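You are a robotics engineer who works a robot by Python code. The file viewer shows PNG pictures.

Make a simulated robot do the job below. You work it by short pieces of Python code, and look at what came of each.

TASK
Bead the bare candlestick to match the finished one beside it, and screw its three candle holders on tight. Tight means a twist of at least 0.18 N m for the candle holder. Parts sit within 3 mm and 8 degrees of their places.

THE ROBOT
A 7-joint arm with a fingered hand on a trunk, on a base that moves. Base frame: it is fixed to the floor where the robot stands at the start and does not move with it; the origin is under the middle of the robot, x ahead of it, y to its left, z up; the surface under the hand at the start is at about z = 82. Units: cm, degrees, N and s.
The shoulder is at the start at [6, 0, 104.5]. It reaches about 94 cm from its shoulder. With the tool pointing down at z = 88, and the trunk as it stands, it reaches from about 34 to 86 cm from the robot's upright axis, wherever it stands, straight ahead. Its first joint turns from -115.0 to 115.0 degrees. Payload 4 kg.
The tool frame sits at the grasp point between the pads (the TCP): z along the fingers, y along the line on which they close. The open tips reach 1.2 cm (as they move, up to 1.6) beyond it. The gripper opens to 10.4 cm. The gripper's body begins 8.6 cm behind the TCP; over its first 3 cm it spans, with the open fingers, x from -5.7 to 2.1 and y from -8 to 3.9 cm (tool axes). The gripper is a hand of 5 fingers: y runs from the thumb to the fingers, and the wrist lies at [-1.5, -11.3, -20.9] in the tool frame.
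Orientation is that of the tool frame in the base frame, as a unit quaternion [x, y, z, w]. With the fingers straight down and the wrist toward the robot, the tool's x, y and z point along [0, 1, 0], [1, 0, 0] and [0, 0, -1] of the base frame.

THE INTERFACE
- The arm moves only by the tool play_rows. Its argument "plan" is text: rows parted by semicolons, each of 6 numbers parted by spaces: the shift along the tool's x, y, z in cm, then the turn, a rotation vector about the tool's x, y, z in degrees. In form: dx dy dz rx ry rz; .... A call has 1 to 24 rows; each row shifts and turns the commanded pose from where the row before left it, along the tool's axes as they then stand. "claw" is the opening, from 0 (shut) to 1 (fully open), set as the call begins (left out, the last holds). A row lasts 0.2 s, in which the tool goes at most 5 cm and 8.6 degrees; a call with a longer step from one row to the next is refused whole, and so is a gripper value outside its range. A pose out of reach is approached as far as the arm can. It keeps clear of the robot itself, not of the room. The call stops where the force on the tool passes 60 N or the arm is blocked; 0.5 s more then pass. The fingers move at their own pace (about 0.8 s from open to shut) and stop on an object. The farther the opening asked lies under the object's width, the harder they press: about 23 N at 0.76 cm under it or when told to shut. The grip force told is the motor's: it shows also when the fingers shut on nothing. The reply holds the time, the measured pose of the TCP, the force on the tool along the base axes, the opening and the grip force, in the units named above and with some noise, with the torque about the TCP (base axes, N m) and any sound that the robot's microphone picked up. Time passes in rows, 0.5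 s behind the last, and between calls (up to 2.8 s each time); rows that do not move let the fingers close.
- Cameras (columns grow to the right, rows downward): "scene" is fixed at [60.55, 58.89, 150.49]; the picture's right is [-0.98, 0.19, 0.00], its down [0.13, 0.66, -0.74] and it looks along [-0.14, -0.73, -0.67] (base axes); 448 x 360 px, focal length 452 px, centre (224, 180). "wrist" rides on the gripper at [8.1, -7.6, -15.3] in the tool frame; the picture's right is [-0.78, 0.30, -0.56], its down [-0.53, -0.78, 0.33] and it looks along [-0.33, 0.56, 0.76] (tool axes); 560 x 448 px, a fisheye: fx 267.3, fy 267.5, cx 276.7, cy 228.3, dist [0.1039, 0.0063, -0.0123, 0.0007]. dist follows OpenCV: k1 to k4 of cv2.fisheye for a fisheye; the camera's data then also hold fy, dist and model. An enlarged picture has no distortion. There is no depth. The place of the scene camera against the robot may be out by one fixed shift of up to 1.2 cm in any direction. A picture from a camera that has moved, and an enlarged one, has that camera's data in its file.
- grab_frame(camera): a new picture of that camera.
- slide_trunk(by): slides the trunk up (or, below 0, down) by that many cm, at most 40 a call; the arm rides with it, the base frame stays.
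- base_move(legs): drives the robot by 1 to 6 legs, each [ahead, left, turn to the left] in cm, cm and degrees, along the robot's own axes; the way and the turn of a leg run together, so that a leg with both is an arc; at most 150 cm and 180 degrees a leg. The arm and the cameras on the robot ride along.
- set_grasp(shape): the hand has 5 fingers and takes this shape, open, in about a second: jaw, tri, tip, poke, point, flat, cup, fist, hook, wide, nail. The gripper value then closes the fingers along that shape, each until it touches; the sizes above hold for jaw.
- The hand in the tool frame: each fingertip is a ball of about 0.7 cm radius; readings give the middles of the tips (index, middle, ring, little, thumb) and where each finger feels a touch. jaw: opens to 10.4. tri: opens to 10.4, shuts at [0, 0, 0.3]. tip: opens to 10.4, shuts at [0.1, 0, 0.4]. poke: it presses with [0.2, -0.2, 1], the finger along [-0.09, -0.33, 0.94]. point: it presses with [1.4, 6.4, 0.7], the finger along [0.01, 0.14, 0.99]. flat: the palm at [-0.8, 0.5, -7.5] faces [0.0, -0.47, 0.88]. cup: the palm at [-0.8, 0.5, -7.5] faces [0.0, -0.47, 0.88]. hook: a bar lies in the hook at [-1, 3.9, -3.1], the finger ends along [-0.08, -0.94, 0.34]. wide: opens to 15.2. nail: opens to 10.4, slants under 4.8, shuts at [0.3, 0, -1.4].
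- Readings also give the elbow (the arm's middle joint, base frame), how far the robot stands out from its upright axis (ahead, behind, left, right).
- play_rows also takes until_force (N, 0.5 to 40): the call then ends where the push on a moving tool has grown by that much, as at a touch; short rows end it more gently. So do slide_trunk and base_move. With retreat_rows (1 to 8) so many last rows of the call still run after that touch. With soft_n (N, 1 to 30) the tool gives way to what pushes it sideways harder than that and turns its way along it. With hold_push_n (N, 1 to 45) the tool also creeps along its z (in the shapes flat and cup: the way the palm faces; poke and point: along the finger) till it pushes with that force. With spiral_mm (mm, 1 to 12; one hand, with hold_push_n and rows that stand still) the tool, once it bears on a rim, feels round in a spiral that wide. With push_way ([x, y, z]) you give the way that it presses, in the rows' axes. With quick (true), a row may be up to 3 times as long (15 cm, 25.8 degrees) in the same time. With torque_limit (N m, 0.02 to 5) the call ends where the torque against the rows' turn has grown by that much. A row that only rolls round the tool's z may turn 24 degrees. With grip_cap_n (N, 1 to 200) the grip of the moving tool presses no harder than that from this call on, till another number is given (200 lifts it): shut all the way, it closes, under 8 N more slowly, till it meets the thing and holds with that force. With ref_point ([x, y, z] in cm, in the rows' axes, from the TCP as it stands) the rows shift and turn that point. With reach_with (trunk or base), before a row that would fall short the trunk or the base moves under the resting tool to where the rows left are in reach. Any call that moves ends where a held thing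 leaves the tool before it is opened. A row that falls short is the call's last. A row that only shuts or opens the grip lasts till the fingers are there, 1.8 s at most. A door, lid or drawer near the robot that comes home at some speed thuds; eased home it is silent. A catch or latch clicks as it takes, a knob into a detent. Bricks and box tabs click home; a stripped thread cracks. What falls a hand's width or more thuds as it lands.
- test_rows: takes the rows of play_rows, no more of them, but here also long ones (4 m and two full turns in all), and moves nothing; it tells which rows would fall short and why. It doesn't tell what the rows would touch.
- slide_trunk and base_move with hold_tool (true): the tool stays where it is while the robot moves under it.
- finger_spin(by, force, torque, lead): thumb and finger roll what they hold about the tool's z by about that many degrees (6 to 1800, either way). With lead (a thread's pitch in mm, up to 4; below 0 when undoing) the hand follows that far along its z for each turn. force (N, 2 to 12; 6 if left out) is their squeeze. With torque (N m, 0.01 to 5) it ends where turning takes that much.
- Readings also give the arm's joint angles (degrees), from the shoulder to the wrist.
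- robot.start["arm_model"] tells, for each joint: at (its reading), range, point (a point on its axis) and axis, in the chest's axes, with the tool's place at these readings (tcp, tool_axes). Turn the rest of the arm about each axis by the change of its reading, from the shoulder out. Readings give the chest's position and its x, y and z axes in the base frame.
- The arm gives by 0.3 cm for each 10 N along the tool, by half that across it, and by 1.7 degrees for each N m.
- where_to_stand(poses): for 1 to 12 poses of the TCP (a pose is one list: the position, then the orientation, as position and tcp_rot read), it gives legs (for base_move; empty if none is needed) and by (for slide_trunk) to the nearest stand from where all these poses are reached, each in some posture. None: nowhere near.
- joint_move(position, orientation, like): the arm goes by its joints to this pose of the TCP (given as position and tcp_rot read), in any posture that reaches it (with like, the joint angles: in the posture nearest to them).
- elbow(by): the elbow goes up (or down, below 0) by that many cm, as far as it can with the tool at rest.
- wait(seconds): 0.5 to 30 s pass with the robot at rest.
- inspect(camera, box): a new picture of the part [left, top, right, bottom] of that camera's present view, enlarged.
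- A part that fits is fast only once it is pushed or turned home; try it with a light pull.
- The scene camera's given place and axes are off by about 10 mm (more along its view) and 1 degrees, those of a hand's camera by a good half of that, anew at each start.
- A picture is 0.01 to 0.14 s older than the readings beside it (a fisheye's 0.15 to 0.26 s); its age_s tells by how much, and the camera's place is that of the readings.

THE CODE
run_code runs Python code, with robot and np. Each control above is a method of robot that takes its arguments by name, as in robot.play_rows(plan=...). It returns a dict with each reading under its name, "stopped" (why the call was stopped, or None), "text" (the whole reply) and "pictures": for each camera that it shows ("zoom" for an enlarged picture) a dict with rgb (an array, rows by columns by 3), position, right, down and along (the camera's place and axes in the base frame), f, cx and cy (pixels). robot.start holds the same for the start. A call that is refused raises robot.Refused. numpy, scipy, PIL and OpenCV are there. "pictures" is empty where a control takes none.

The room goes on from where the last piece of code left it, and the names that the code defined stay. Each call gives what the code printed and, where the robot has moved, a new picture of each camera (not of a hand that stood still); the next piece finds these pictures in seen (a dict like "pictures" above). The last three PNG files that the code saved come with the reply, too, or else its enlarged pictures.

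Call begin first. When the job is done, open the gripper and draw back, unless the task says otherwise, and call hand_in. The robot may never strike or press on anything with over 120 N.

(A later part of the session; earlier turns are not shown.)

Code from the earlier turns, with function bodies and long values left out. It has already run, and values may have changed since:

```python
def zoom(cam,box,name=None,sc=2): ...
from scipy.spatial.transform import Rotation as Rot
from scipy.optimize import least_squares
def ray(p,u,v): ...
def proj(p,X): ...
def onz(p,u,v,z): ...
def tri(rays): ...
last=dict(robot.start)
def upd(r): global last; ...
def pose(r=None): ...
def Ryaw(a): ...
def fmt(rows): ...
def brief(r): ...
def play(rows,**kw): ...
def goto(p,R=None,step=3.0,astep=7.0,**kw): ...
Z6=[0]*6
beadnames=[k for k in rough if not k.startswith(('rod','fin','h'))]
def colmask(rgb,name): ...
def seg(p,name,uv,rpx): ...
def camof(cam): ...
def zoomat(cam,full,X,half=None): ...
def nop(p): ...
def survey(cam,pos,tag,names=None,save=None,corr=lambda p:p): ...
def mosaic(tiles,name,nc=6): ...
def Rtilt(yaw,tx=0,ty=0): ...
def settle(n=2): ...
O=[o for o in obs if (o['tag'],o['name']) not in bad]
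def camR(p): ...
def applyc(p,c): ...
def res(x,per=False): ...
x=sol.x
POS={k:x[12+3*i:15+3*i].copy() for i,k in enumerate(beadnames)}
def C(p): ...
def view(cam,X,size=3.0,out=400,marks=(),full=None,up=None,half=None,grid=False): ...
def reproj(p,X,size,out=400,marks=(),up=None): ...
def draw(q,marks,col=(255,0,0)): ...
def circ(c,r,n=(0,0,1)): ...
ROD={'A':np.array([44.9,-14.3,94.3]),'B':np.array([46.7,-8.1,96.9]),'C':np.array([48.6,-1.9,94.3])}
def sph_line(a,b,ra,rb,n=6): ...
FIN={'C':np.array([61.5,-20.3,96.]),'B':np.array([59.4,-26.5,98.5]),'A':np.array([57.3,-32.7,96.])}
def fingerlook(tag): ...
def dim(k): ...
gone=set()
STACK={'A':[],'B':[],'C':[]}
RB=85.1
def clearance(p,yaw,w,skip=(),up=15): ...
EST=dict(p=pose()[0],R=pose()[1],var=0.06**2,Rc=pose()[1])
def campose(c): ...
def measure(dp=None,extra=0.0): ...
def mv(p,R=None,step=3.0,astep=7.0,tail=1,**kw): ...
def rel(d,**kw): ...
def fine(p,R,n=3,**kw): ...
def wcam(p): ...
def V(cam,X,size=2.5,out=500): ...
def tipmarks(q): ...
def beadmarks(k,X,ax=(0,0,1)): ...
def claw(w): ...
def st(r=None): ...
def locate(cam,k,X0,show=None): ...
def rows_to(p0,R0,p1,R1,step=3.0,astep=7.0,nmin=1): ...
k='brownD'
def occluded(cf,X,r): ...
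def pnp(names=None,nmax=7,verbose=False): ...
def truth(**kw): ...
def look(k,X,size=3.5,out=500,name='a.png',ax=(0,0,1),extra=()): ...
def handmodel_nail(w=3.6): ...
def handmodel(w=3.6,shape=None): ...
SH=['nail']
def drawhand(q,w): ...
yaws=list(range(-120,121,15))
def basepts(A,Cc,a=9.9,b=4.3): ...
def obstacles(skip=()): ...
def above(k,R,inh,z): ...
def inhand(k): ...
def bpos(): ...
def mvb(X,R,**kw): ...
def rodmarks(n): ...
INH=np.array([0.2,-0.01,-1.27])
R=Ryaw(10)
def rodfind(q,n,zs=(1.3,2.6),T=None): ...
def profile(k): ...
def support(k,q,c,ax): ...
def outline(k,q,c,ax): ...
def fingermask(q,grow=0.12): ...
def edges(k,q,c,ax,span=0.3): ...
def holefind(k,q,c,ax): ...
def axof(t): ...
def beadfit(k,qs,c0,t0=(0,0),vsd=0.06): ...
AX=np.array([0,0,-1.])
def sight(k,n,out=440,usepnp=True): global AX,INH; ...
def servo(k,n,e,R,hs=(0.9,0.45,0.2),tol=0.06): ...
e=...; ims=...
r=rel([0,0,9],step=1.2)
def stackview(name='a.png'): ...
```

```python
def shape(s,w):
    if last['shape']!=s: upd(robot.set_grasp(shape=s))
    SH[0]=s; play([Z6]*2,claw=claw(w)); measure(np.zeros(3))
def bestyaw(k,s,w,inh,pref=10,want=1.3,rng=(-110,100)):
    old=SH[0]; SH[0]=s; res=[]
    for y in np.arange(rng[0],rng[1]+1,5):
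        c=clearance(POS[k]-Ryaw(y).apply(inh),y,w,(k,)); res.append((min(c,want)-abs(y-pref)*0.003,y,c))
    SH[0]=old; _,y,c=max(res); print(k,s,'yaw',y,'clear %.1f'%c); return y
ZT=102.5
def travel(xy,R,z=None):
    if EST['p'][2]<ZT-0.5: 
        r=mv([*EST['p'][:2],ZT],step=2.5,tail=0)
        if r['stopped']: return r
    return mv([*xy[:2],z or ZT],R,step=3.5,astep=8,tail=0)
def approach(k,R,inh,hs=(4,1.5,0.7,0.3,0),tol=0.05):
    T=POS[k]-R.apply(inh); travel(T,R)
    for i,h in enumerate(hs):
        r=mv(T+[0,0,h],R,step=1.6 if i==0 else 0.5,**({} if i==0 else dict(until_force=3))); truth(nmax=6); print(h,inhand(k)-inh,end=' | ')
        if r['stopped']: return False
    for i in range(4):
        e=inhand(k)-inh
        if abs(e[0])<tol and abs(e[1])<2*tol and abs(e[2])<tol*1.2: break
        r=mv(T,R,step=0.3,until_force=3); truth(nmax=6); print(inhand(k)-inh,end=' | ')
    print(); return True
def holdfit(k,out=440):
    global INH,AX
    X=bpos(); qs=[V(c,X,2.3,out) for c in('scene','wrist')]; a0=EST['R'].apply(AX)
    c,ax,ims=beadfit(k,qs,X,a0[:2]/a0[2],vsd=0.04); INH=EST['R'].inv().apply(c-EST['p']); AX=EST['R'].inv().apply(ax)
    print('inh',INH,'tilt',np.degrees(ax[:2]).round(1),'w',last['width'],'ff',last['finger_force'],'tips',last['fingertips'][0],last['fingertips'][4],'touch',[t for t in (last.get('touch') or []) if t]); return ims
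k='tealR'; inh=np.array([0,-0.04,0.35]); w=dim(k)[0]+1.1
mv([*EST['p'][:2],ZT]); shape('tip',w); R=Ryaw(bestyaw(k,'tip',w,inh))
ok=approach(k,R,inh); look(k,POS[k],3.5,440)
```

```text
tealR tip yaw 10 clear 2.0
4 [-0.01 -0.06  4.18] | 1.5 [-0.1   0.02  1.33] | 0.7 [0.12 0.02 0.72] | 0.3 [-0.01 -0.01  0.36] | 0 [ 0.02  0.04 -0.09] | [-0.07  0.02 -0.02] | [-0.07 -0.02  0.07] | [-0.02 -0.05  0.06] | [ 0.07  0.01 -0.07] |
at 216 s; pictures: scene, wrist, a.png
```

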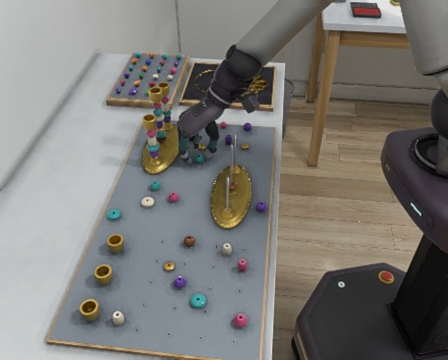

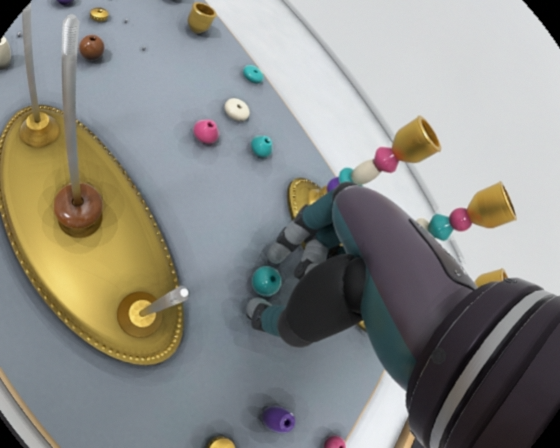

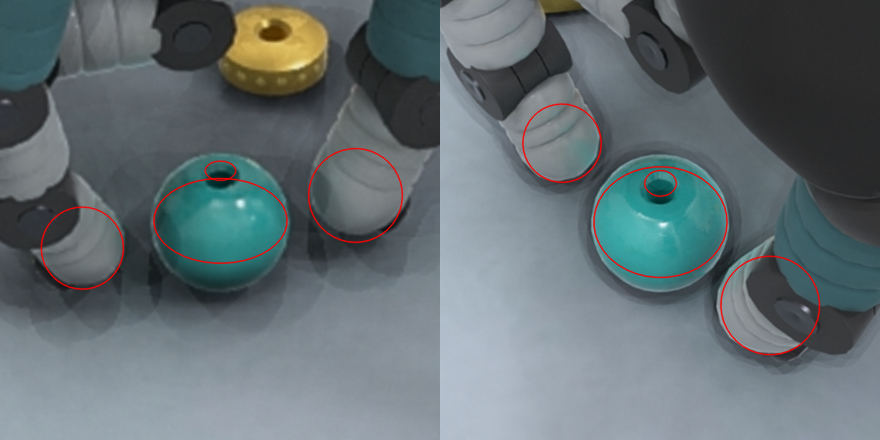

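```python
def trim(k,inh,tol=0.045,n=6):
    for i in range(n):
        e=inhand(k)-inh
        if abs(e[0])<tol and abs(e[1])<2.2*tol and abs(e[2])<tol*1.2: break
        r=rel(0.7*EST['R'].apply(e),step=0.3,until_force=3); truth(nmax=6); print(inhand(k)-inh,end=' | ')
    print()
def grab(k,cap=3,push=None,lift=1.5):
    global INH,AX
    kw=dict(hold_push_n=push) if push else {}
    r=play([Z6]*(3 if push else 1),claw=0,grip_cap_n=cap,**kw); measure(np.zeros(3),0.1 if push else 0); print('shut',r['clock'],r['width'],r['finger_force'],r['force'])
    gone.add(k); truth(nmax=6); INH=inhand(k); AX=EST['R'].inv().apply([0,0,1.]); ims=holdfit(k)
    r=rel([0,0,lift],step=0.8,tail=0); truth(nmax=6); ims+=holdfit(k); return ims
trim(k,inh); ims=grab(k); mosaic(ims,'a.png',2); print(last['clock'])
```

```text
[ 0.14  0.04 -0.07] | [ 0.14  0.04 -0.06] | [-0.02 -0.13 -0.03] | [-0.03 -0.09 -0.09] | [-0.09  0.07 -0.02] | [0.02 0.02 0.05] | 
shut 221.6 1.83 2.9 [-0.8, 0.3, 0.1]
inh [0.05 0.04 0.44] tilt [-1.5  1. ] w 1.83 ff 2.9 tips [0.02, 1.63, 0.46] [-0.07, -1.57, 0.26] touch [[0.13, 1.07, 0.4], [0.03, -1.07, 0.38]]
inh [0.03 0.04 0.36] tilt [-0.4  0.6] w 1.83 ff 2.1 tips [0.02, 1.63, 0.46] [-0.07, -1.57, 0.26] touch [[0.09, 1.11, 0.46], [0.03, -0.96, 0.42]]
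222.7
at 223 s; pictures: scene, wrist, a.png
```

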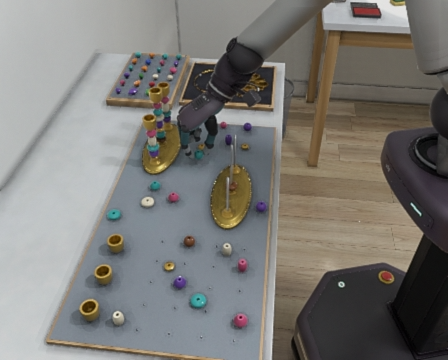

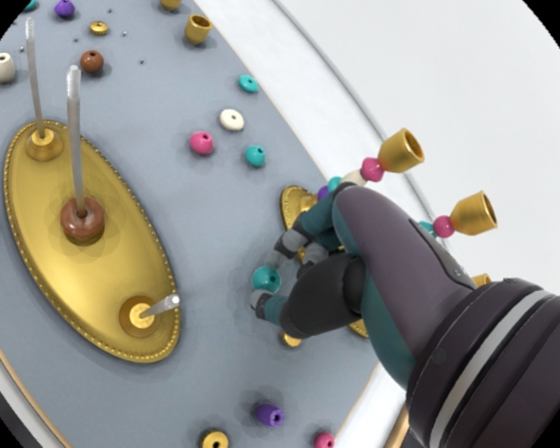

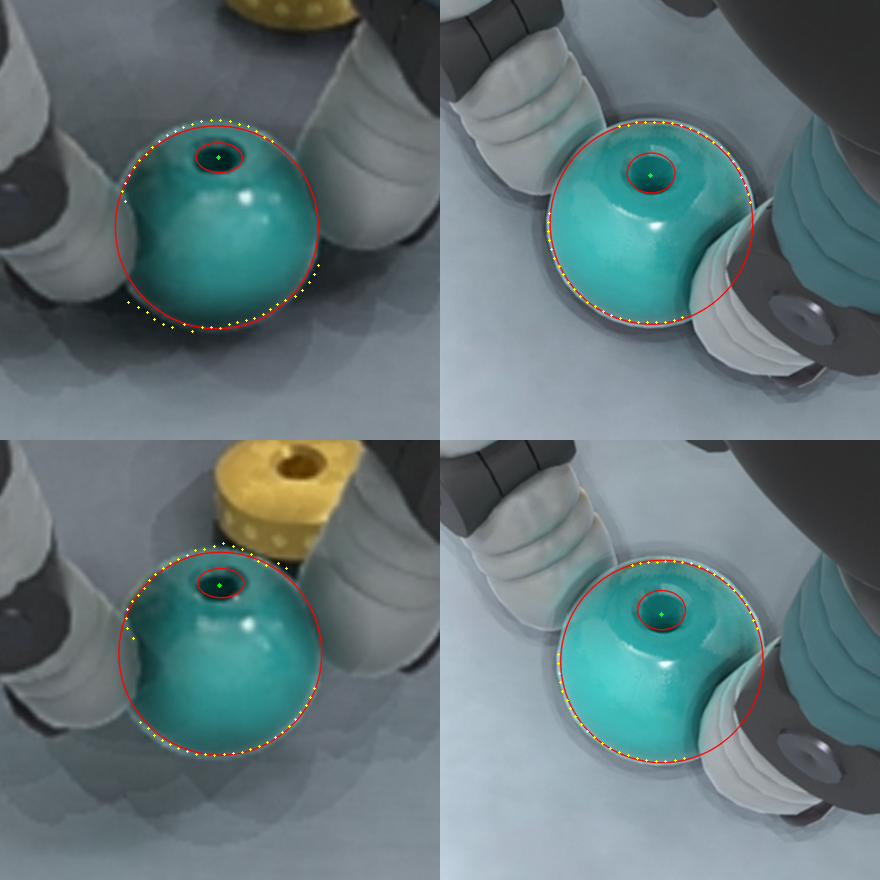

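```python
def carry(k,n,R,h=1.6):
    T=ROD[n]+[0,0,dim(k)[1]/2+h]-R.apply(INH)
    zt=max(ROD['B'][2]+dim(k)[1]/2+2.5+max(INH[2],0),T[2]+0.5)
    r=mv([*EST['p'][:2],zt],step=3,tail=0)
    if r['stopped']: return False
    r=mv([*T[:2],zt],R,step=3.5,astep=8,tail=0)
    if r['stopped']: return False
    r=mv(T,R,step=1.2,tail=0); return not r['stopped']
def thread(k,n,deep=None,maxit=16):
    h=dim(k)[1]; deep=deep or min(h,1.2); e,ax,ims=sight(k,n); first=ims
    for i in range(maxit):
        off=np.hypot(*e[:2]); tilt=np.degrees(np.arccos(ax[2]))
        if e[2]<-deep: return True,e,first+ims
        if tilt>14 or last['width']<0.6: print('tilted or lost'); return False,e,first+ims
        if e[2]>0.9: dz=0.55-e[2]
        elif e[2]>0.35: dz=0.15-e[2]
        elif e[2]>-0.25: dz=-0.25 if off<0.1 else (0 if e[2]>0 or off<0.2 else 0.2)
        else: dz=-0.4 if e[2]>-0.5 else -0.6
        g=0.85 if e[2]>-0.25 else 0.5
        r=rel([-g*e[0],-g*e[1],dz],step=0.35 if e[2]>0.35 else 0.2,tail=0,**({} if e[2]>0.9 else dict(until_force=2.5)))
        print('  t',r['clock'],'F',r['force'],end=' ')
        if r['stopped'] and 'left the tool' in r['stopped']: return False,e,first+ims
        e,ax,ims=sight(k,n)
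    return False,e,first+ims
ok=carry(k,'B',Ryaw(10)); print(ok,last['clock'])
if ok: ok,e,ims=thread(k,'B'); mosaic(ims,'a.png',2); print(ok)
```

```text
True 228.1
lower hole - tip [ 0.04 -0.1   1.42] tilt [-2.2  1.5] inh [-0.01  0.07  0.57] rod off w -0.04 s -0.03 w 1.82
  t 229.3 F [0.1, 1.1, -1.0] lower hole - tip [ 0.06 -0.03  0.56] tilt [-2.2  1.4] inh [-0.02  0.09  0.57] rod off w -0.02 s -0.03 w 1.82
  t 230.4 F [-0.4, -0.1, -0.2] lower hole - tip [ 0.11 -0.01  0.18] tilt [-2.4  1.3] inh [-0.02  0.1   0.53] rod off w -0.02 s -0.03 w 1.82
  t 231.0 F [0.5, -0.4, -0.1] lower hole - tip [-0.03 -0.    0.17] tilt [-1.9  1.3] inh [0.03 0.05 0.5 ] rod off w -0.03 s -0.02 w 1.82
  t 231.8 F [0.8, 0.1, 0.1] lower hole - tip [ 0.04 -0.05 -0.06] tilt [-2.2  1.3] inh [-0.03  0.11  0.6 ] rod off w -0.02 s -0.03 w 1.84
  t 232.7 F [0.5, 0.7, 0.6] lower hole - tip [ 0.02  0.   -0.4 ] tilt [-2.1  2.2] inh [-0.01  0.11  0.61] rod off w -0.02 s -0.01 w 1.84
  t 233.7 F [0.0, -0.5, -0.4] lower hole - tip [ 0.   -0.02 -0.7 ] tilt [-2.6  3.4] inh [-0.02  0.13  0.57] rod off w -0.03 s -0.24 w 1.84
  t 235.1 F [0.8, 0.2, 0.7] lower hole - tip [ 0.   -0.05 -1.35] tilt [-1.8  1.4] inh [-0.01  0.13  0.59] rod off w -0.03 s -0.30 w 1.84
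True
at 235 s; pictures: scene, wrist, a.png
```

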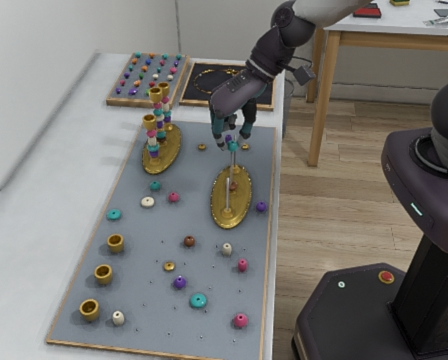

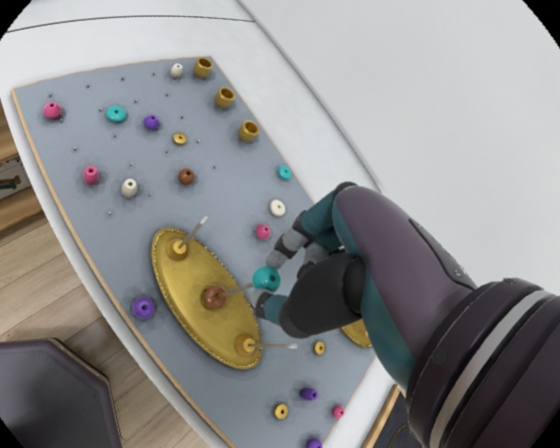

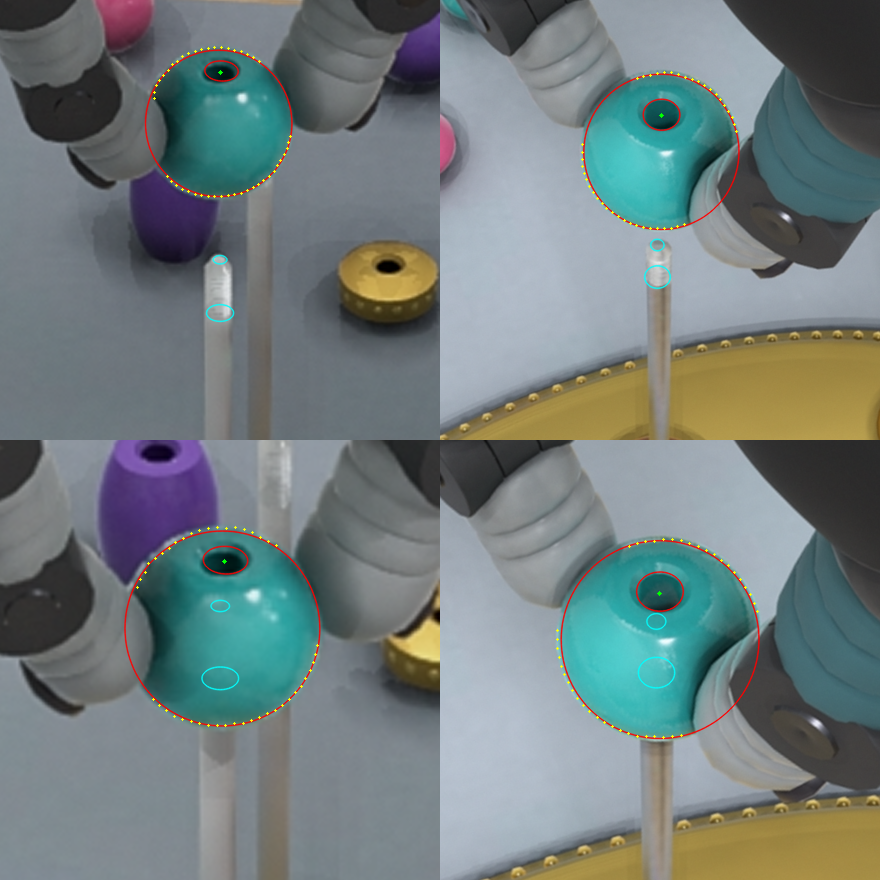

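```python
def top(n): return RB+sum(dim(b)[1] for b in STACK[n])
def lower_release(k,n,maxd=4.8):
    zgoal=max(ROD[n][2]-maxd,top(n)+dim(k)[1]/2+0.25)
    for i in range(6):
        dz=zgoal-bpos()[2]
        if dz>-0.15: break
        e=bpos()-ROD[n]
        r=rel([-0.3*np.clip(e[0],-.15,.15),-0.3*np.clip(e[1],-.15,.15),max(dz,-1.3)],step=0.45,until_force=3,tail=0); print(' low',r['force'],r['width'],[i for i,t in enumerate(r.get('touch') or []) if t],end='')
        if r['stopped']: break
    print(' released at %.1f, rest %.1f'%(bpos()[2],top(n)+dim(k)[1]/2))
    r=play([Z6]*3,claw=claw(dim(k)[0]+1.1)); measure(np.zeros(3)); STACK[n].append(k)
    print([l for l in r['text'].split('\n') if 'sound' in l or 'heard' in l or 'thud' in l])
    r=mv([*EST['p'][:2],ROD[n][2]+1.5],step=1.2,until_force=4,tail=0)
    if not r['stopped']: r=mv([*EST['p'][:2],ZT],step=2.5)
lower_release(k,'B'); stackview()
print('        ',yaws); SH[0]='nail'
for kk in ('gold1','gold2','gold3'):
    p=np.array([*POS[kk][:2],82.4]); print('%-8s'%kk,np.array([clearance(p-Ryaw(y).apply([0.25,0,0]),y,dim(kk)[0]+1.0,(kk,)) for y in yaws]).round(1))
SH[0]='tip'
```

```text
low [0.7, -0.7, 0.1] 1.84 [0, 4] low [-0.3, -0.9, -1.1] 1.84 [0, 4] low [0.1, -2.8, 2.1] 1.84 [0, 1, 4] low [-0.3, -2.2, 0.4] 1.83 [0, 1, 4] released at 91.8, rest 87.2
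[]
         [-120, -105, -90, -75, -60, -45, -30, -15, 0, 15, 30, 45, 60, 75, 90, 105, 120]
gold1    [-0.8 -0.7  1.3  1.6  1.6  1.   0.6  0.4 -0.1  0.1  0.9  0.9  1.2  1.6  0.7 -0.6 -1.1]
gold2    [ 1.   0.8  1.4  0.9 -0.2 -1.2 -1.6 -0.8 -0.5 -0.2  0.   0.3  0.4  0.8  1.3  0.5 -0.6]
gold3    [ 0.6  0.4 -0.8 -1.9 -1.2 -0.2 -0.1  0.1 -0.4 -0.2  0.2  0.   0.5  0.7 -0.2 -1.  -0.9]
at 247 s; pictures: scene, wrist, a.png
```

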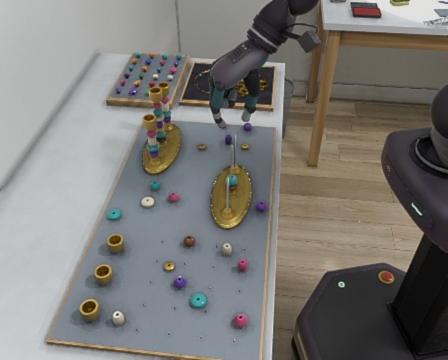

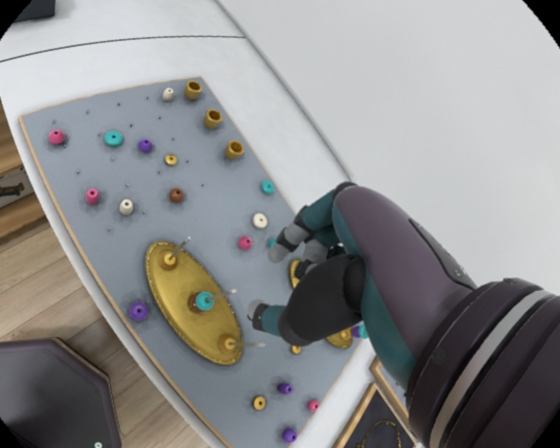

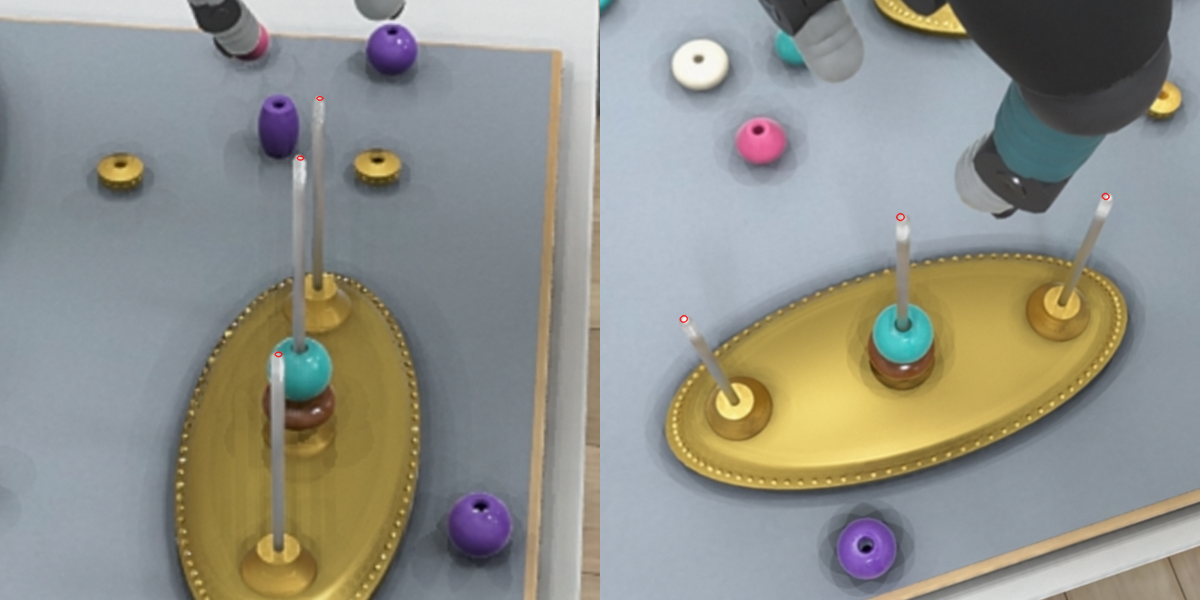

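```python
def pick_flat(k,pref=10,yaw=None,extra=1.0,xin=0.25):
    inh=np.array([xin,-0.03,82.38-POS[k][2]]); w=dim(k)[0]+extra
    if EST['p'][2]<ZT-0.5: mv([*EST['p'][:2],ZT])
    shape('nail',w); R=Ryaw(bestyaw(k,'nail',w,inh,pref) if yaw is None else yaw)
    T=POS[k]-R.apply(inh); travel(T,R)
    for i,h in enumerate((5,2.4,1.2,0.55)):
        r=mv(T+[0,0,h],R,step=1.6 if i==0 else 0.5,**({} if i==0 else dict(until_force=3))); truth(nmax=6); print(h,inhand(k)-inh,end=' | ')
        if r['stopped']: print(r.get('touch')); return None
    for i in range(3):
        e=inhand(k)-inh
        if abs(e[0])<0.07 and abs(e[1])<0.12: break
        d=0.7*EST['R'].apply(e); d[2]=0; rel(d,step=0.3,until_force=3); truth(nmax=6); print(inhand(k)-inh,end=' | ')
    d=0.5*EST['R'].apply(inhand(k)-inh); d[2]=-(EST['p'][2]-82.0)
    r=rel(d,step=0.2,until_force=2.5,tail=0); truth(nmax=6); print('down',inhand(k)-inh,r.get('touch'))
    return inh
k='gold1'; inh=pick_flat(k,yaw=-60); look(k,POS[k],3.5,440)
```

```text
5 [ 0.06 -0.22  5.2 ] | 2.4 [-0.07  0.04  2.46] | 1.2 [-0.02 -0.05  1.18] | 0.55 [0.04 0.01 0.45] | STOP stopped in row 6: the force on the tool changed by as much as was asked; the commanded pose now lies on the row's line, as far along as the tool got
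down [0.06 0.04 0.01] [[0.68, 1.79, -0.64], None, None, None, None]
at 263 s; pictures: scene, wrist, a.png
```

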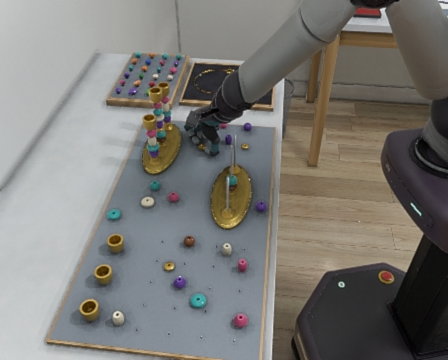

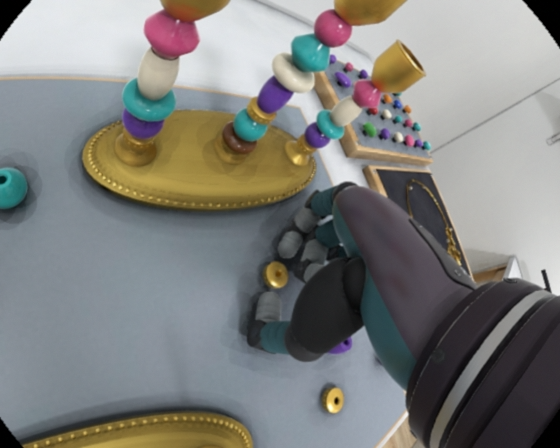

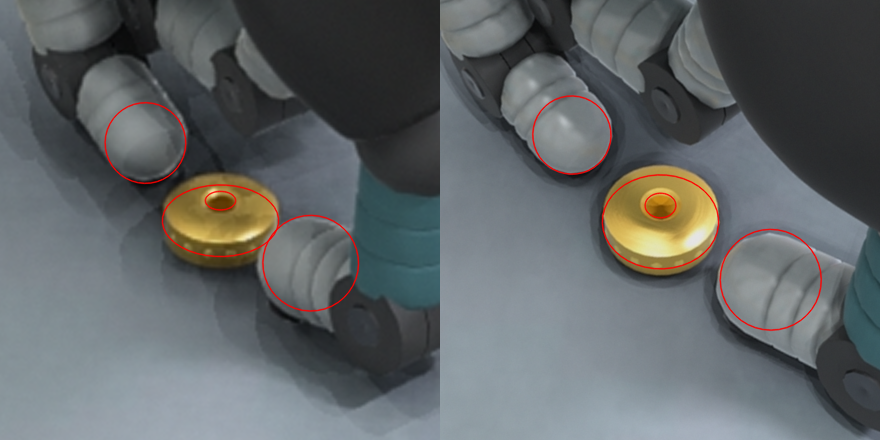

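```python
ims=grab(k,cap=5,push=3); mosaic(ims,'a.png',2)
```

```text
shut 265.4 1.15 5.5 [-1.3, -0.8, 2.5]
inh [ 0.34 -0.2  -1.21] tilt [-7.3  4.8] w 1.15 ff 5.5 tips [0.28, 1.21, -1.28] [0.28, -1.49, -1.44] touch [[0.36, 0.9, -1.0], [0.13, -0.98, -1.19]]
inh [ 0.39 -0.27 -1.33] tilt [-10.3   7.2] w 1.1 ff 4.7 tips [0.28, 1.21, -1.28] [0.28, -1.49, -1.44] touch [[0.35, 0.78, -1.33], [0.22, -1.04, -1.06]]
at 266 s; pictures: scene, wrist, a.png
```

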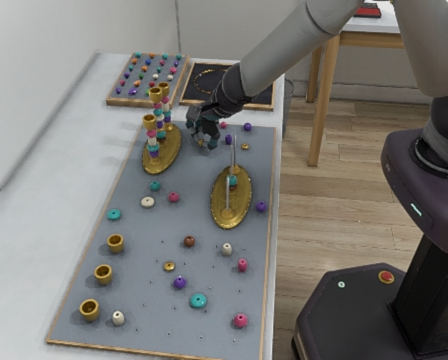

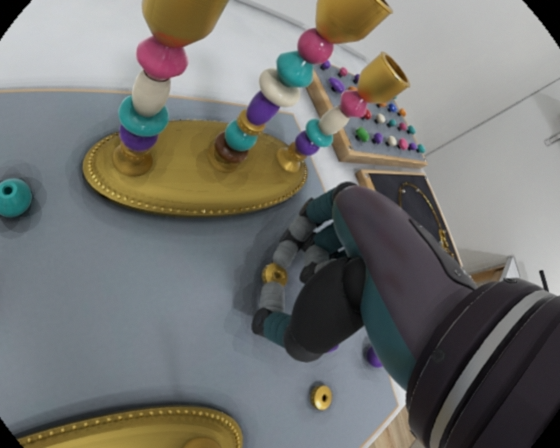

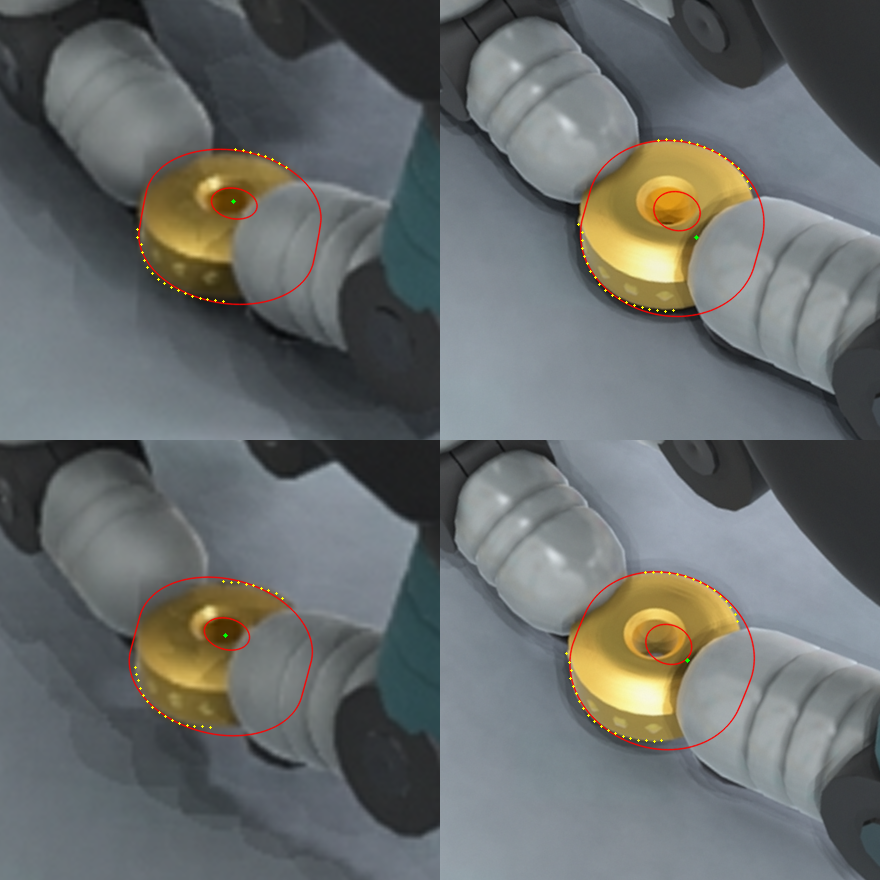

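```python
def btype(k): return 'G' if k.startswith('gold') else k.rstrip('0123456789')[-1]
PAR={'G':[0.925,0.25,0.6,0.4],'D':[1.28,0.535,0.62],'O':[0.83,1.24,1.55],'B':[1.085,0.9,0.43,0.2,1.0]}
def profile(k):
    d,h=dim(k); t=np.linspace(-1,1,41); ty=btype(k); P=PAR.get(ty)
    if ty in'RS': z=t*h/2; r=np.sqrt((d/2)**2-z**2)
    elif ty=='O': z=t*P[1]; r=P[0]*np.sqrt(1-(z/P[2])**2)
    elif ty=='D': a=t*np.pi/2; z=P[1]*np.sin(a); r=P[0]-P[2]+P[2]*np.cos(a)
    elif ty=='G': z=np.array([-P[3],-P[1],P[1],P[3]]); r=np.array([P[2],P[0],P[0],P[2]])
    elif ty=='B': z=np.array([-P[1],-P[3],0,P[3],P[1]]); r=np.array([P[2],P[4],P[0],P[4],P[2]])
    return r,z
POS0={kk:x[12+3*i:15+3*i].copy() for i,kk in enumerate(beadnames)} if len(x)>60 else None
def fitprof(ty):
    data=[]
    for o in O:
        if btype(o['name'])!=ty or o['name']=='brownD': continue
        p=C(o['p']); a=ray(p,*o['uv'])[1]; L=np.linalg.norm(POS[o['name']]-p['position']); c=p['position']+a*L
        D=np.array([ray(p,*h[0])[1] for h in o['hull'].astype(float)]); Pp=p['position']+D/(D@a)[:,None]*L-c
        N,_,_,_=support(o['name'],p,c,np.array([0,0,1.])); hh=(Pp@N.T).max(0); data.append((o['name'],N[::4,2],((hh+np.roll(hh,60))/2)[::4]))
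    P0=np.array(PAR[ty])
    def f(P):
        PAR[ty]=P; out=[]
        for nm,s,hh in data:
            r,z=profile(nm); out+=list(((np.sqrt(1-s**2)[:,None]*r+s[:,None]*z).max(1)-hh)/0.03)
        return np.r_[out,(P-P0)/0.03]
    s=least_squares(f,P0,loss='soft_l1'); PAR[ty]=s.x; print(ty,s.x,np.std(s.fun)*0.03)
for ty in 'GDOB': fitprof(ty)
_hf=holefind
def holefind(k,q,c,ax): return None if k.startswith('gold') else _hf(k,q,c,ax)
AX=EST['R'].inv().apply([0,0,1.]); INH=np.array([0.3,-0.15,-1.2]); ims=holdfit(k); mosaic(ims,'a.png',2)
```

```text
G [0.91 0.24 0.6  0.4 ] 0.012260288926108783
D [1.29 0.55 0.61] 0.015565930667515873
O [0.83 1.12 1.57] 0.020291866307407643
B [1.09 0.86 0.56 0.34 0.94] 0.027657150565847572
inh [ 0.32 -0.14 -1.24] tilt [3.5 3.2] w 1.1 ff 4.7 tips [0.28, 1.21, -1.28] [0.28, -1.49, -1.44] touch [[0.35, 0.78, -1.33], [0.22, -1.04, -1.06]]
at 266 s; pictures: a.png
```

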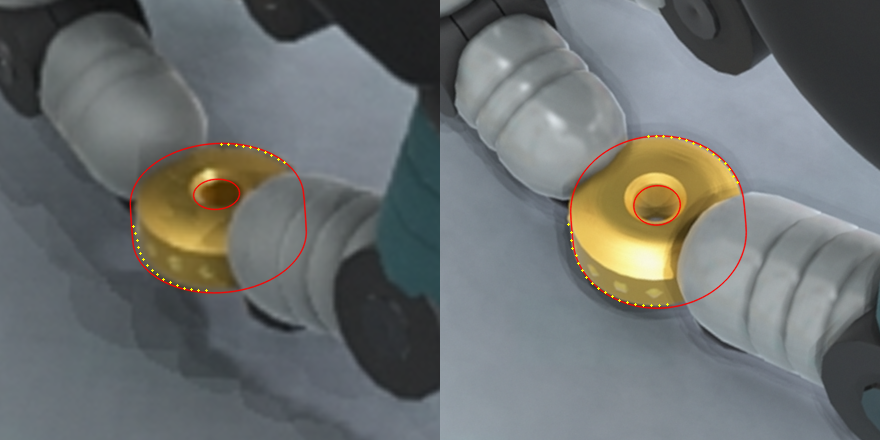

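```python
def carry(k,n,R,h=1.6):
    T=ROD[n]+[0,0,dim(k)[1]/2+h]-R.apply(INH)
    zt=max(ROD['B'][2]+dim(k)[1]/2+2.5+max(INH[2],0),T[2]+0.5,FIN['B'][2]+2.5 if EST['p'][1]<-10 and EST['p'][0]>52 else 0)
    r=mv([*EST['p'][:2],zt],step=3,tail=0)
    if r['stopped']: return False
    r=mv([*T[:2],zt],R,step=3.5,astep=8,tail=0)
    if r['stopped']: return False
    r=mv(T,R,step=1.2,tail=0); return not r['stopped']
ok=carry(k,'B',Ryaw(10)); print(ok,last['clock'])
if ok: ok,e,ims=thread(k,'B'); mosaic(ims,'a.png',2); print(ok)
```

```text
True 273.1
lower hole - tip [0.27 0.06 1.35] tilt [-12.4   3.7] inh [ 0.25 -0.07 -0.88] rod off w -0.04 s -0.03 w 1.09
  t 274.3 F [0.4, 0.3, 0.6] lower hole - tip [-0.13  0.02  0.69] tilt [-11.9   4.7] inh [ 0.27 -0.09 -1.  ] rod off w -0.03 s -0.03 w 1.09
  t 275.6 F [0.3, -0.3, -0.4] lower hole - tip [-0.01 -0.08  0.1 ] tilt [-13.3   5.6] inh [ 0.26 -0.08 -0.99] rod off w -0.03 s -0.01 w 1.08
tilted or lost
False
at 276 s; pictures: scene, wrist, a.png
```

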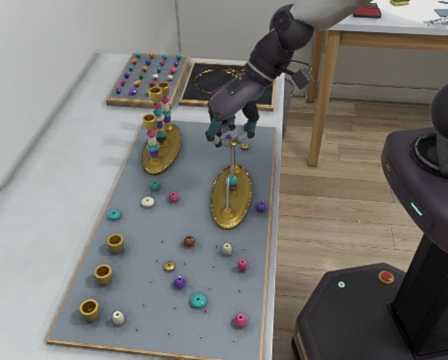

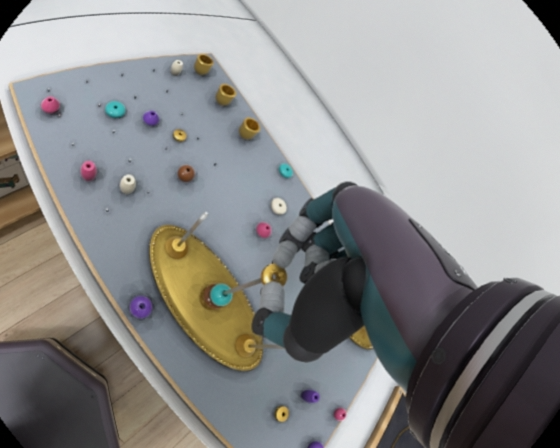

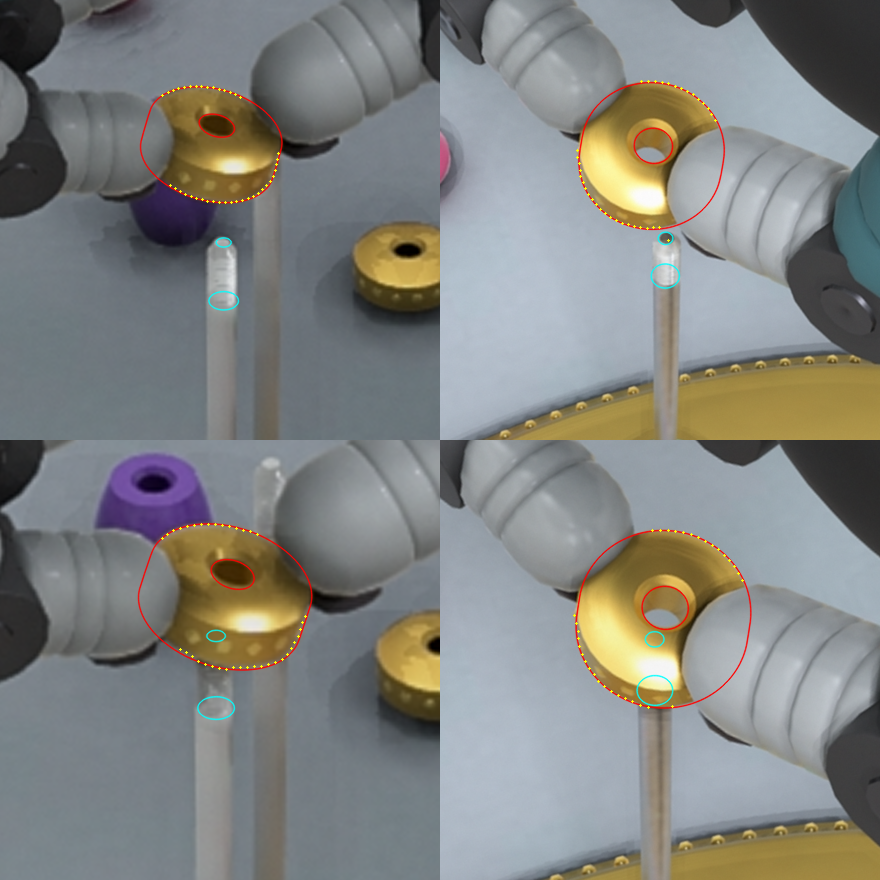

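```python
def upright(k,n,ax,h=0.7):
    v=np.cross(ax,[0,0,1.]); R=Rot.from_rotvec(v/np.linalg.norm(v)*np.arccos(ax[2]))*EST['R']
    return mvb(ROD[n]+[0,0,dim(k)[1]/2+h],R,step=0.6,astep=6,tail=0)
def thread(k,n,deep=None,maxit=16):
    h=dim(k)[1]; deep=deep or min(h,1.2); e,ax,ims=sight(k,n); first=ims; nup=0
    for i in range(maxit):
        off=np.hypot(*e[:2]); tilt=np.degrees(np.arccos(ax[2]))
        if e[2]<-deep: return True,e,first+ims
        if tilt>(25 if e[2]>0.3 else 14) or last['width']<0.6: print('tilted or lost'); return False,e,first+ims
        if tilt>5 and e[2]>0.3 and nup<2:
            nup+=1; r=upright(k,n,ax)
        else:
            if e[2]>0.9: dz=0.55-e[2]
            elif e[2]>0.35: dz=0.15-e[2]
            elif e[2]>-0.25: dz=-0.25 if off<0.1 else (0 if e[2]>0 or off<0.2 else 0.2)
            else: dz=-0.4 if e[2]>-0.5 else -0.6
            g=0.85 if e[2]>-0.25 else 0.5
            r=rel([-g*e[0],-g*e[1],dz],step=0.35 if e[2]>0.35 else 0.2,tail=0,**({} if e[2]>0.9 else dict(until_force=2.5)))
        print('  t',r['clock'],'F',r['force'],end=' ')
        if r['stopped'] and 'left the tool' in r['stopped']: return False,e,first+ims
        e,ax,ims=sight(k,n)
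    return False,e,first+ims
for n in 'ABC': ROD[n]=ROD[n]+[0.025,0,0]
rel([0,0,0.6],step=0.4,tail=0)
ok,e,ims=thread(k,'B'); mosaic(ims,'a.png',2); print(ok)
```

```text
lower hole - tip [-0.06 -0.04  0.61] tilt [-15.6   5.5] inh [ 0.28 -0.18 -1.06] rod off w -0.01 s 0.00 w 1.05
  t 278.1 F [-0.2, -0.3, 1.2] lower hole - tip [-0.05  0.01  0.75] tilt [-3.  -0.7] inh [ 0.31 -0.19 -0.96] rod off w -0.04 s -0.01 w 1.05
  t 279.0 F [-0.2, 0.0, 0.0] lower hole - tip [ 0.09 -0.02  0.34] tilt [-2.8  0.5] inh [ 0.29 -0.11 -0.97] rod off w 0.00 s 0.00 w 1.06
  t 279.9 F [0.0, 0.7, 0.3] lower hole - tip [ 0.1  -0.02  0.12] tilt [-3.7  1. ] inh [ 0.31 -0.13 -1.02] rod off w -0.00 s 0.01 w 1.06
  t 280.6 F [0.2, -0.3, 0.8] lower hole - tip [-0.02 -0.05  0.04] tilt [-3.3  1.2] inh [ 0.32 -0.13 -1.06] rod off w -0.01 s 0.02 w 1.06
  t 281.5 F [1.5, -0.4, 0.8] lower hole - tip [-0.05  0.02 -0.2 ] tilt [-3.1  5.6] inh [ 0.3  -0.07 -1.02] rod off w 0.01 s -0.03 w 1.0
  t 282.3 F [-1.4, 0.0, 0.4] lower hole - tip [ 0.03 -0.05 -0.55] tilt [-3.2  5. ] inh [ 0.2   0.03 -0.86] rod off w -0.02 s -0.28 w 0.99
  t 283.6 F [0.9, -0.7, -0.4] lower hole - tip [-0.02 -0.   -1.09] tilt [-2.6  3.6] inh [ 0.25 -0.05 -0.97] rod off w -0.01 s -0.04 w 0.99
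True
at 284 s; pictures: scene, wrist, a.png
```

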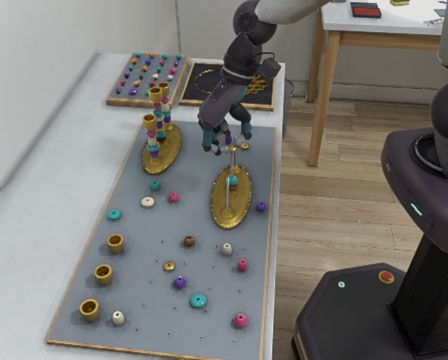

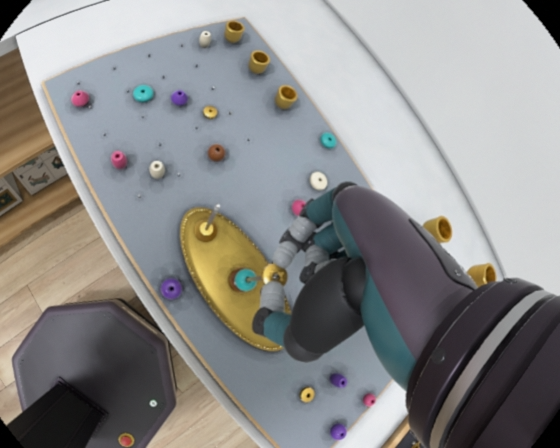

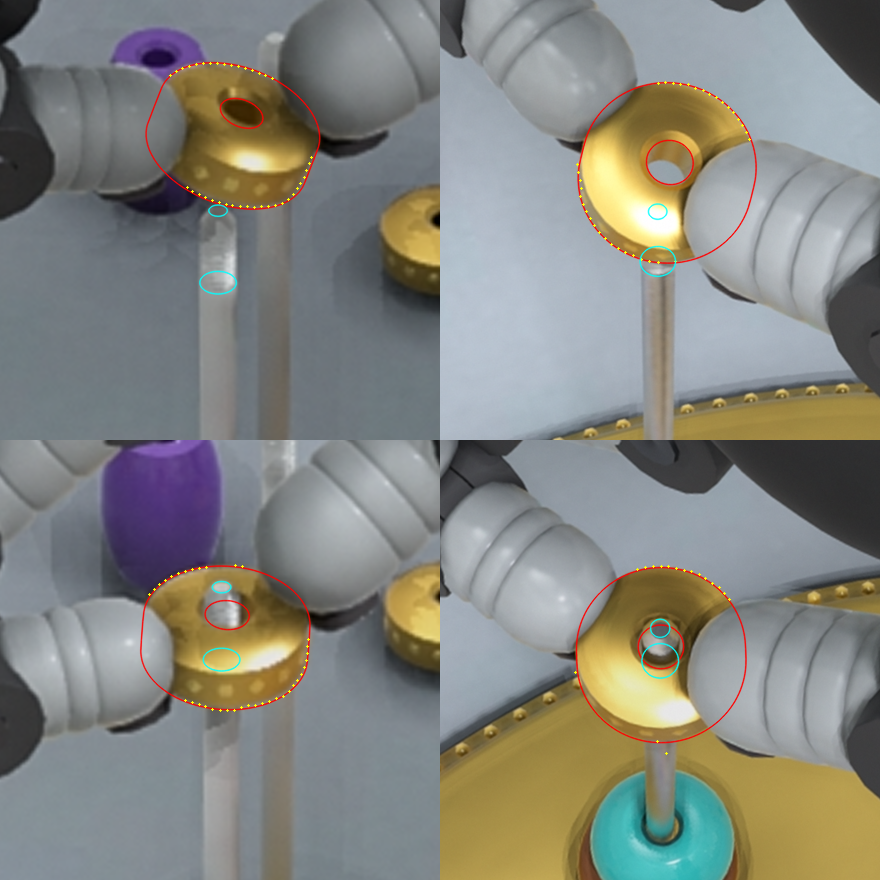

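```python
lower_release(k,'B',maxd=3.6); stackview('a.png')
def pick_round(k,pref=10,yaw=None,zin=0.35,extra=1.1):
    inh=np.array([0,-0.02,zin]); w=dim(k)[0]+extra
    if EST['p'][2]<ZT-0.5: mv([*EST['p'][:2],ZT])
    shape('tip',w); R=Ryaw(bestyaw(k,'tip',w,inh,pref) if yaw is None else yaw)
    T=POS[k]-R.apply(inh); travel(T,R)
    for i,h in enumerate((4,1.8,0.7,0.25)):
        r=mv(T+[0,0,h],R if i<3 else None,step=1.6 if i==0 else 0.5,**({} if i==0 else dict(until_force=3))); truth(nmax=6); print(h,inhand(k)-inh,end=' | ')
        if r['stopped']: print(r.get('touch')); return None
    trim(k,inh,tol=0.05,n=7); return inh
k='purpO'; inh=pick_round(k); look(k,POS[k],3.5,440,'b.png')
```

```text
low [0.1, 0.0, -0.7] 0.96 [0, 4] low [0.4, -0.1, 0.6] 0.96 [0, 4] low [0.0, -0.1, -1.7] 0.96 [0, 4] released at 93.0, rest 88.6
[]
purpO tip yaw 10 clear 1.5
4 [ 0.   -0.12  4.12] | 1.8 [-0.04 -0.02  1.76] | 0.7 [-0.03 -0.07  0.69] | 0.25 [-0.02  0.07  0.21] | [0.01 0.06 0.07] | [ 0.07  0.01 -0.05] | [-0.03 -0.02 -0.11] | [-0.11 -0.04 -0.04] | [-0.08 -0.03  0.06] | [0.01 0.02 0.08] | [0.01 0.02 0.05] |
at 311 s; pictures: scene, wrist, a.png, b.png
```

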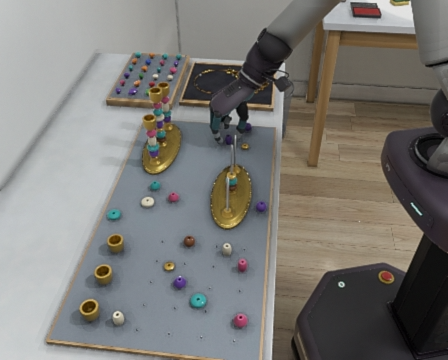

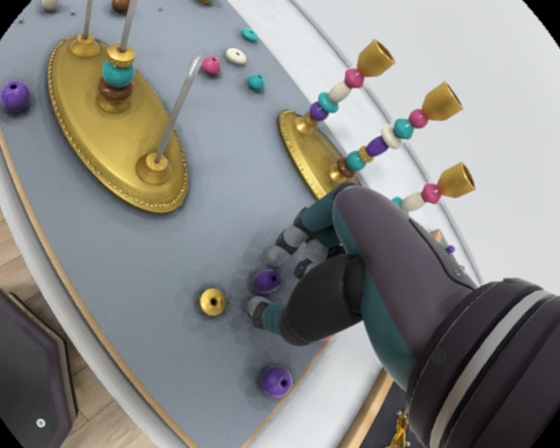

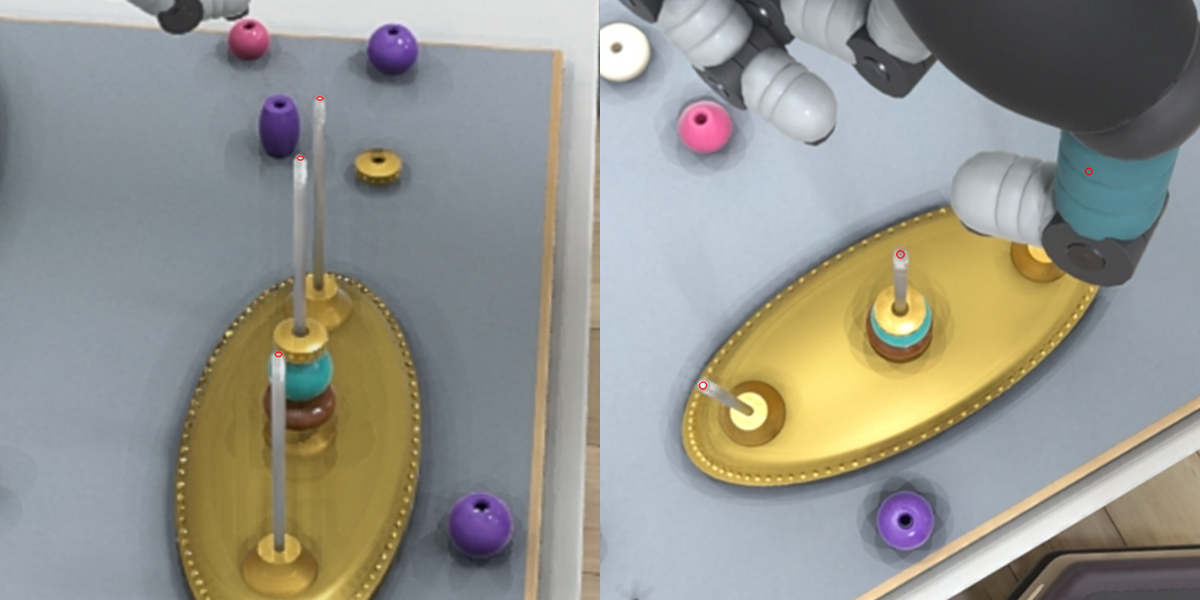

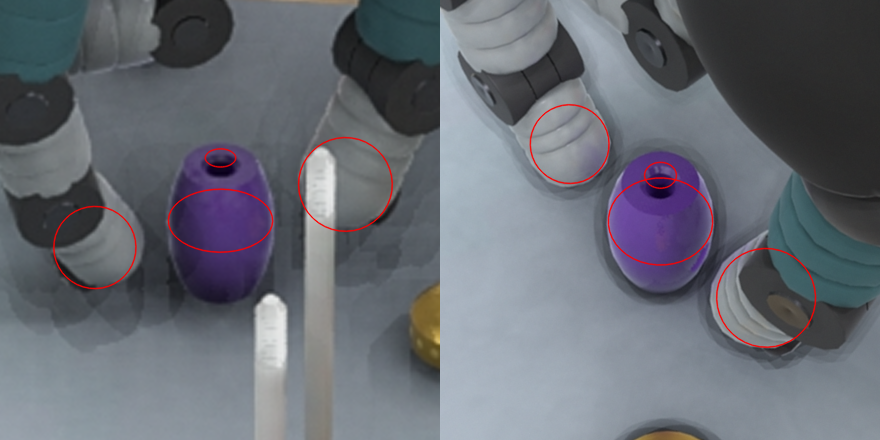

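```python
ims=grab(k); mosaic(ims,'a.png',2)
if last['width']>1.1:
    ok=carry(k,'B',Ryaw(10)); print(ok,last['clock'])
    if ok: ok,e,ims=thread(k,'B'); mosaic(ims,'b.png',2); print(ok)
```

```text
shut 312.9 1.15 2.6 [0.3, 0.1, 1.2]
inh [ 0.04 -0.06  0.46] tilt [0.5 0.9] w 1.15 ff 2.6 tips [0.1, 1.23, 0.34] [-0.01, -1.49, 0.29] touch [[0.12, 0.67, 0.4], [0.11, -0.94, 0.41]]
inh [ 0.05 -0.05  0.38] tilt [-1.1  0.3] w 1.16 ff 3.1 tips [0.1, 1.23, 0.34] [-0.01, -1.49, 0.29] touch [[0.01, 0.75, 0.37], [0.07, -0.95, 0.39]]
True 319.6
lower hole - tip [-0.04 -0.02  1.47] tilt [-1.3  1.2] inh [ 0.03 -0.08  0.61] rod off w -0.04 s -0.00 w 0.83
  t 320.8 F [0.2, -0.5, -0.5] lower hole - tip [0.09 0.04 0.52] tilt [-1.1  1.1] inh [ 0.05 -0.1   0.57] rod off w -0.01 s -0.00 w 0.83
  t 321.6 F [0.9, -0.7, -0.4] lower hole - tip [-0.08 -0.    0.15] tilt [-1.  1.] inh [ 0.09 -0.13  0.59] rod off w -0.01 s 0.00 w 0.83
  t 322.4 F [0.3, 0.2, -0.2] lower hole - tip [ 0.   -0.01 -0.24] tilt [-1.  1.] inh [ 0.02 -0.07  0.62] rod off w -0.01 s 0.01 w 0.83
  t 323.0 F [-1.1, -0.6, -0.4] lower hole - tip [ 0.05 -0.   -0.27] tilt [-0.9  0.9] inh [ 0.03 -0.08  0.56] rod off w -0.01 s 0.01 w 0.83
  t 324.1 F [-0.7, -0.4, 0.6] lower hole - tip [ 0.04 -0.02 -0.71] tilt [-0.5 -0.1] inh [ 0.06 -0.12  0.57] rod off w -0.00 s 0.01 w 1.22
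  t 325.4 F [-0.6, 1.0, 0.3] lower hole - tip [ 0.05  0.   -1.2 ] tilt [-0.5 -0.5] inh [ 0.07 -0.05  0.5 ] rod off w -0.01 s -0.30 w 1.27
  t 326.8 F [0.6, 0.3, 0.7] lower hole - tip [ 0.05  0.04 -1.82] tilt [-1. -0.] inh [ 0.08 -0.06  0.47] rod off w -0.02 s -0.20 w 1.26
True
at 327 s; pictures: scene, wrist, a.png, b.png
```

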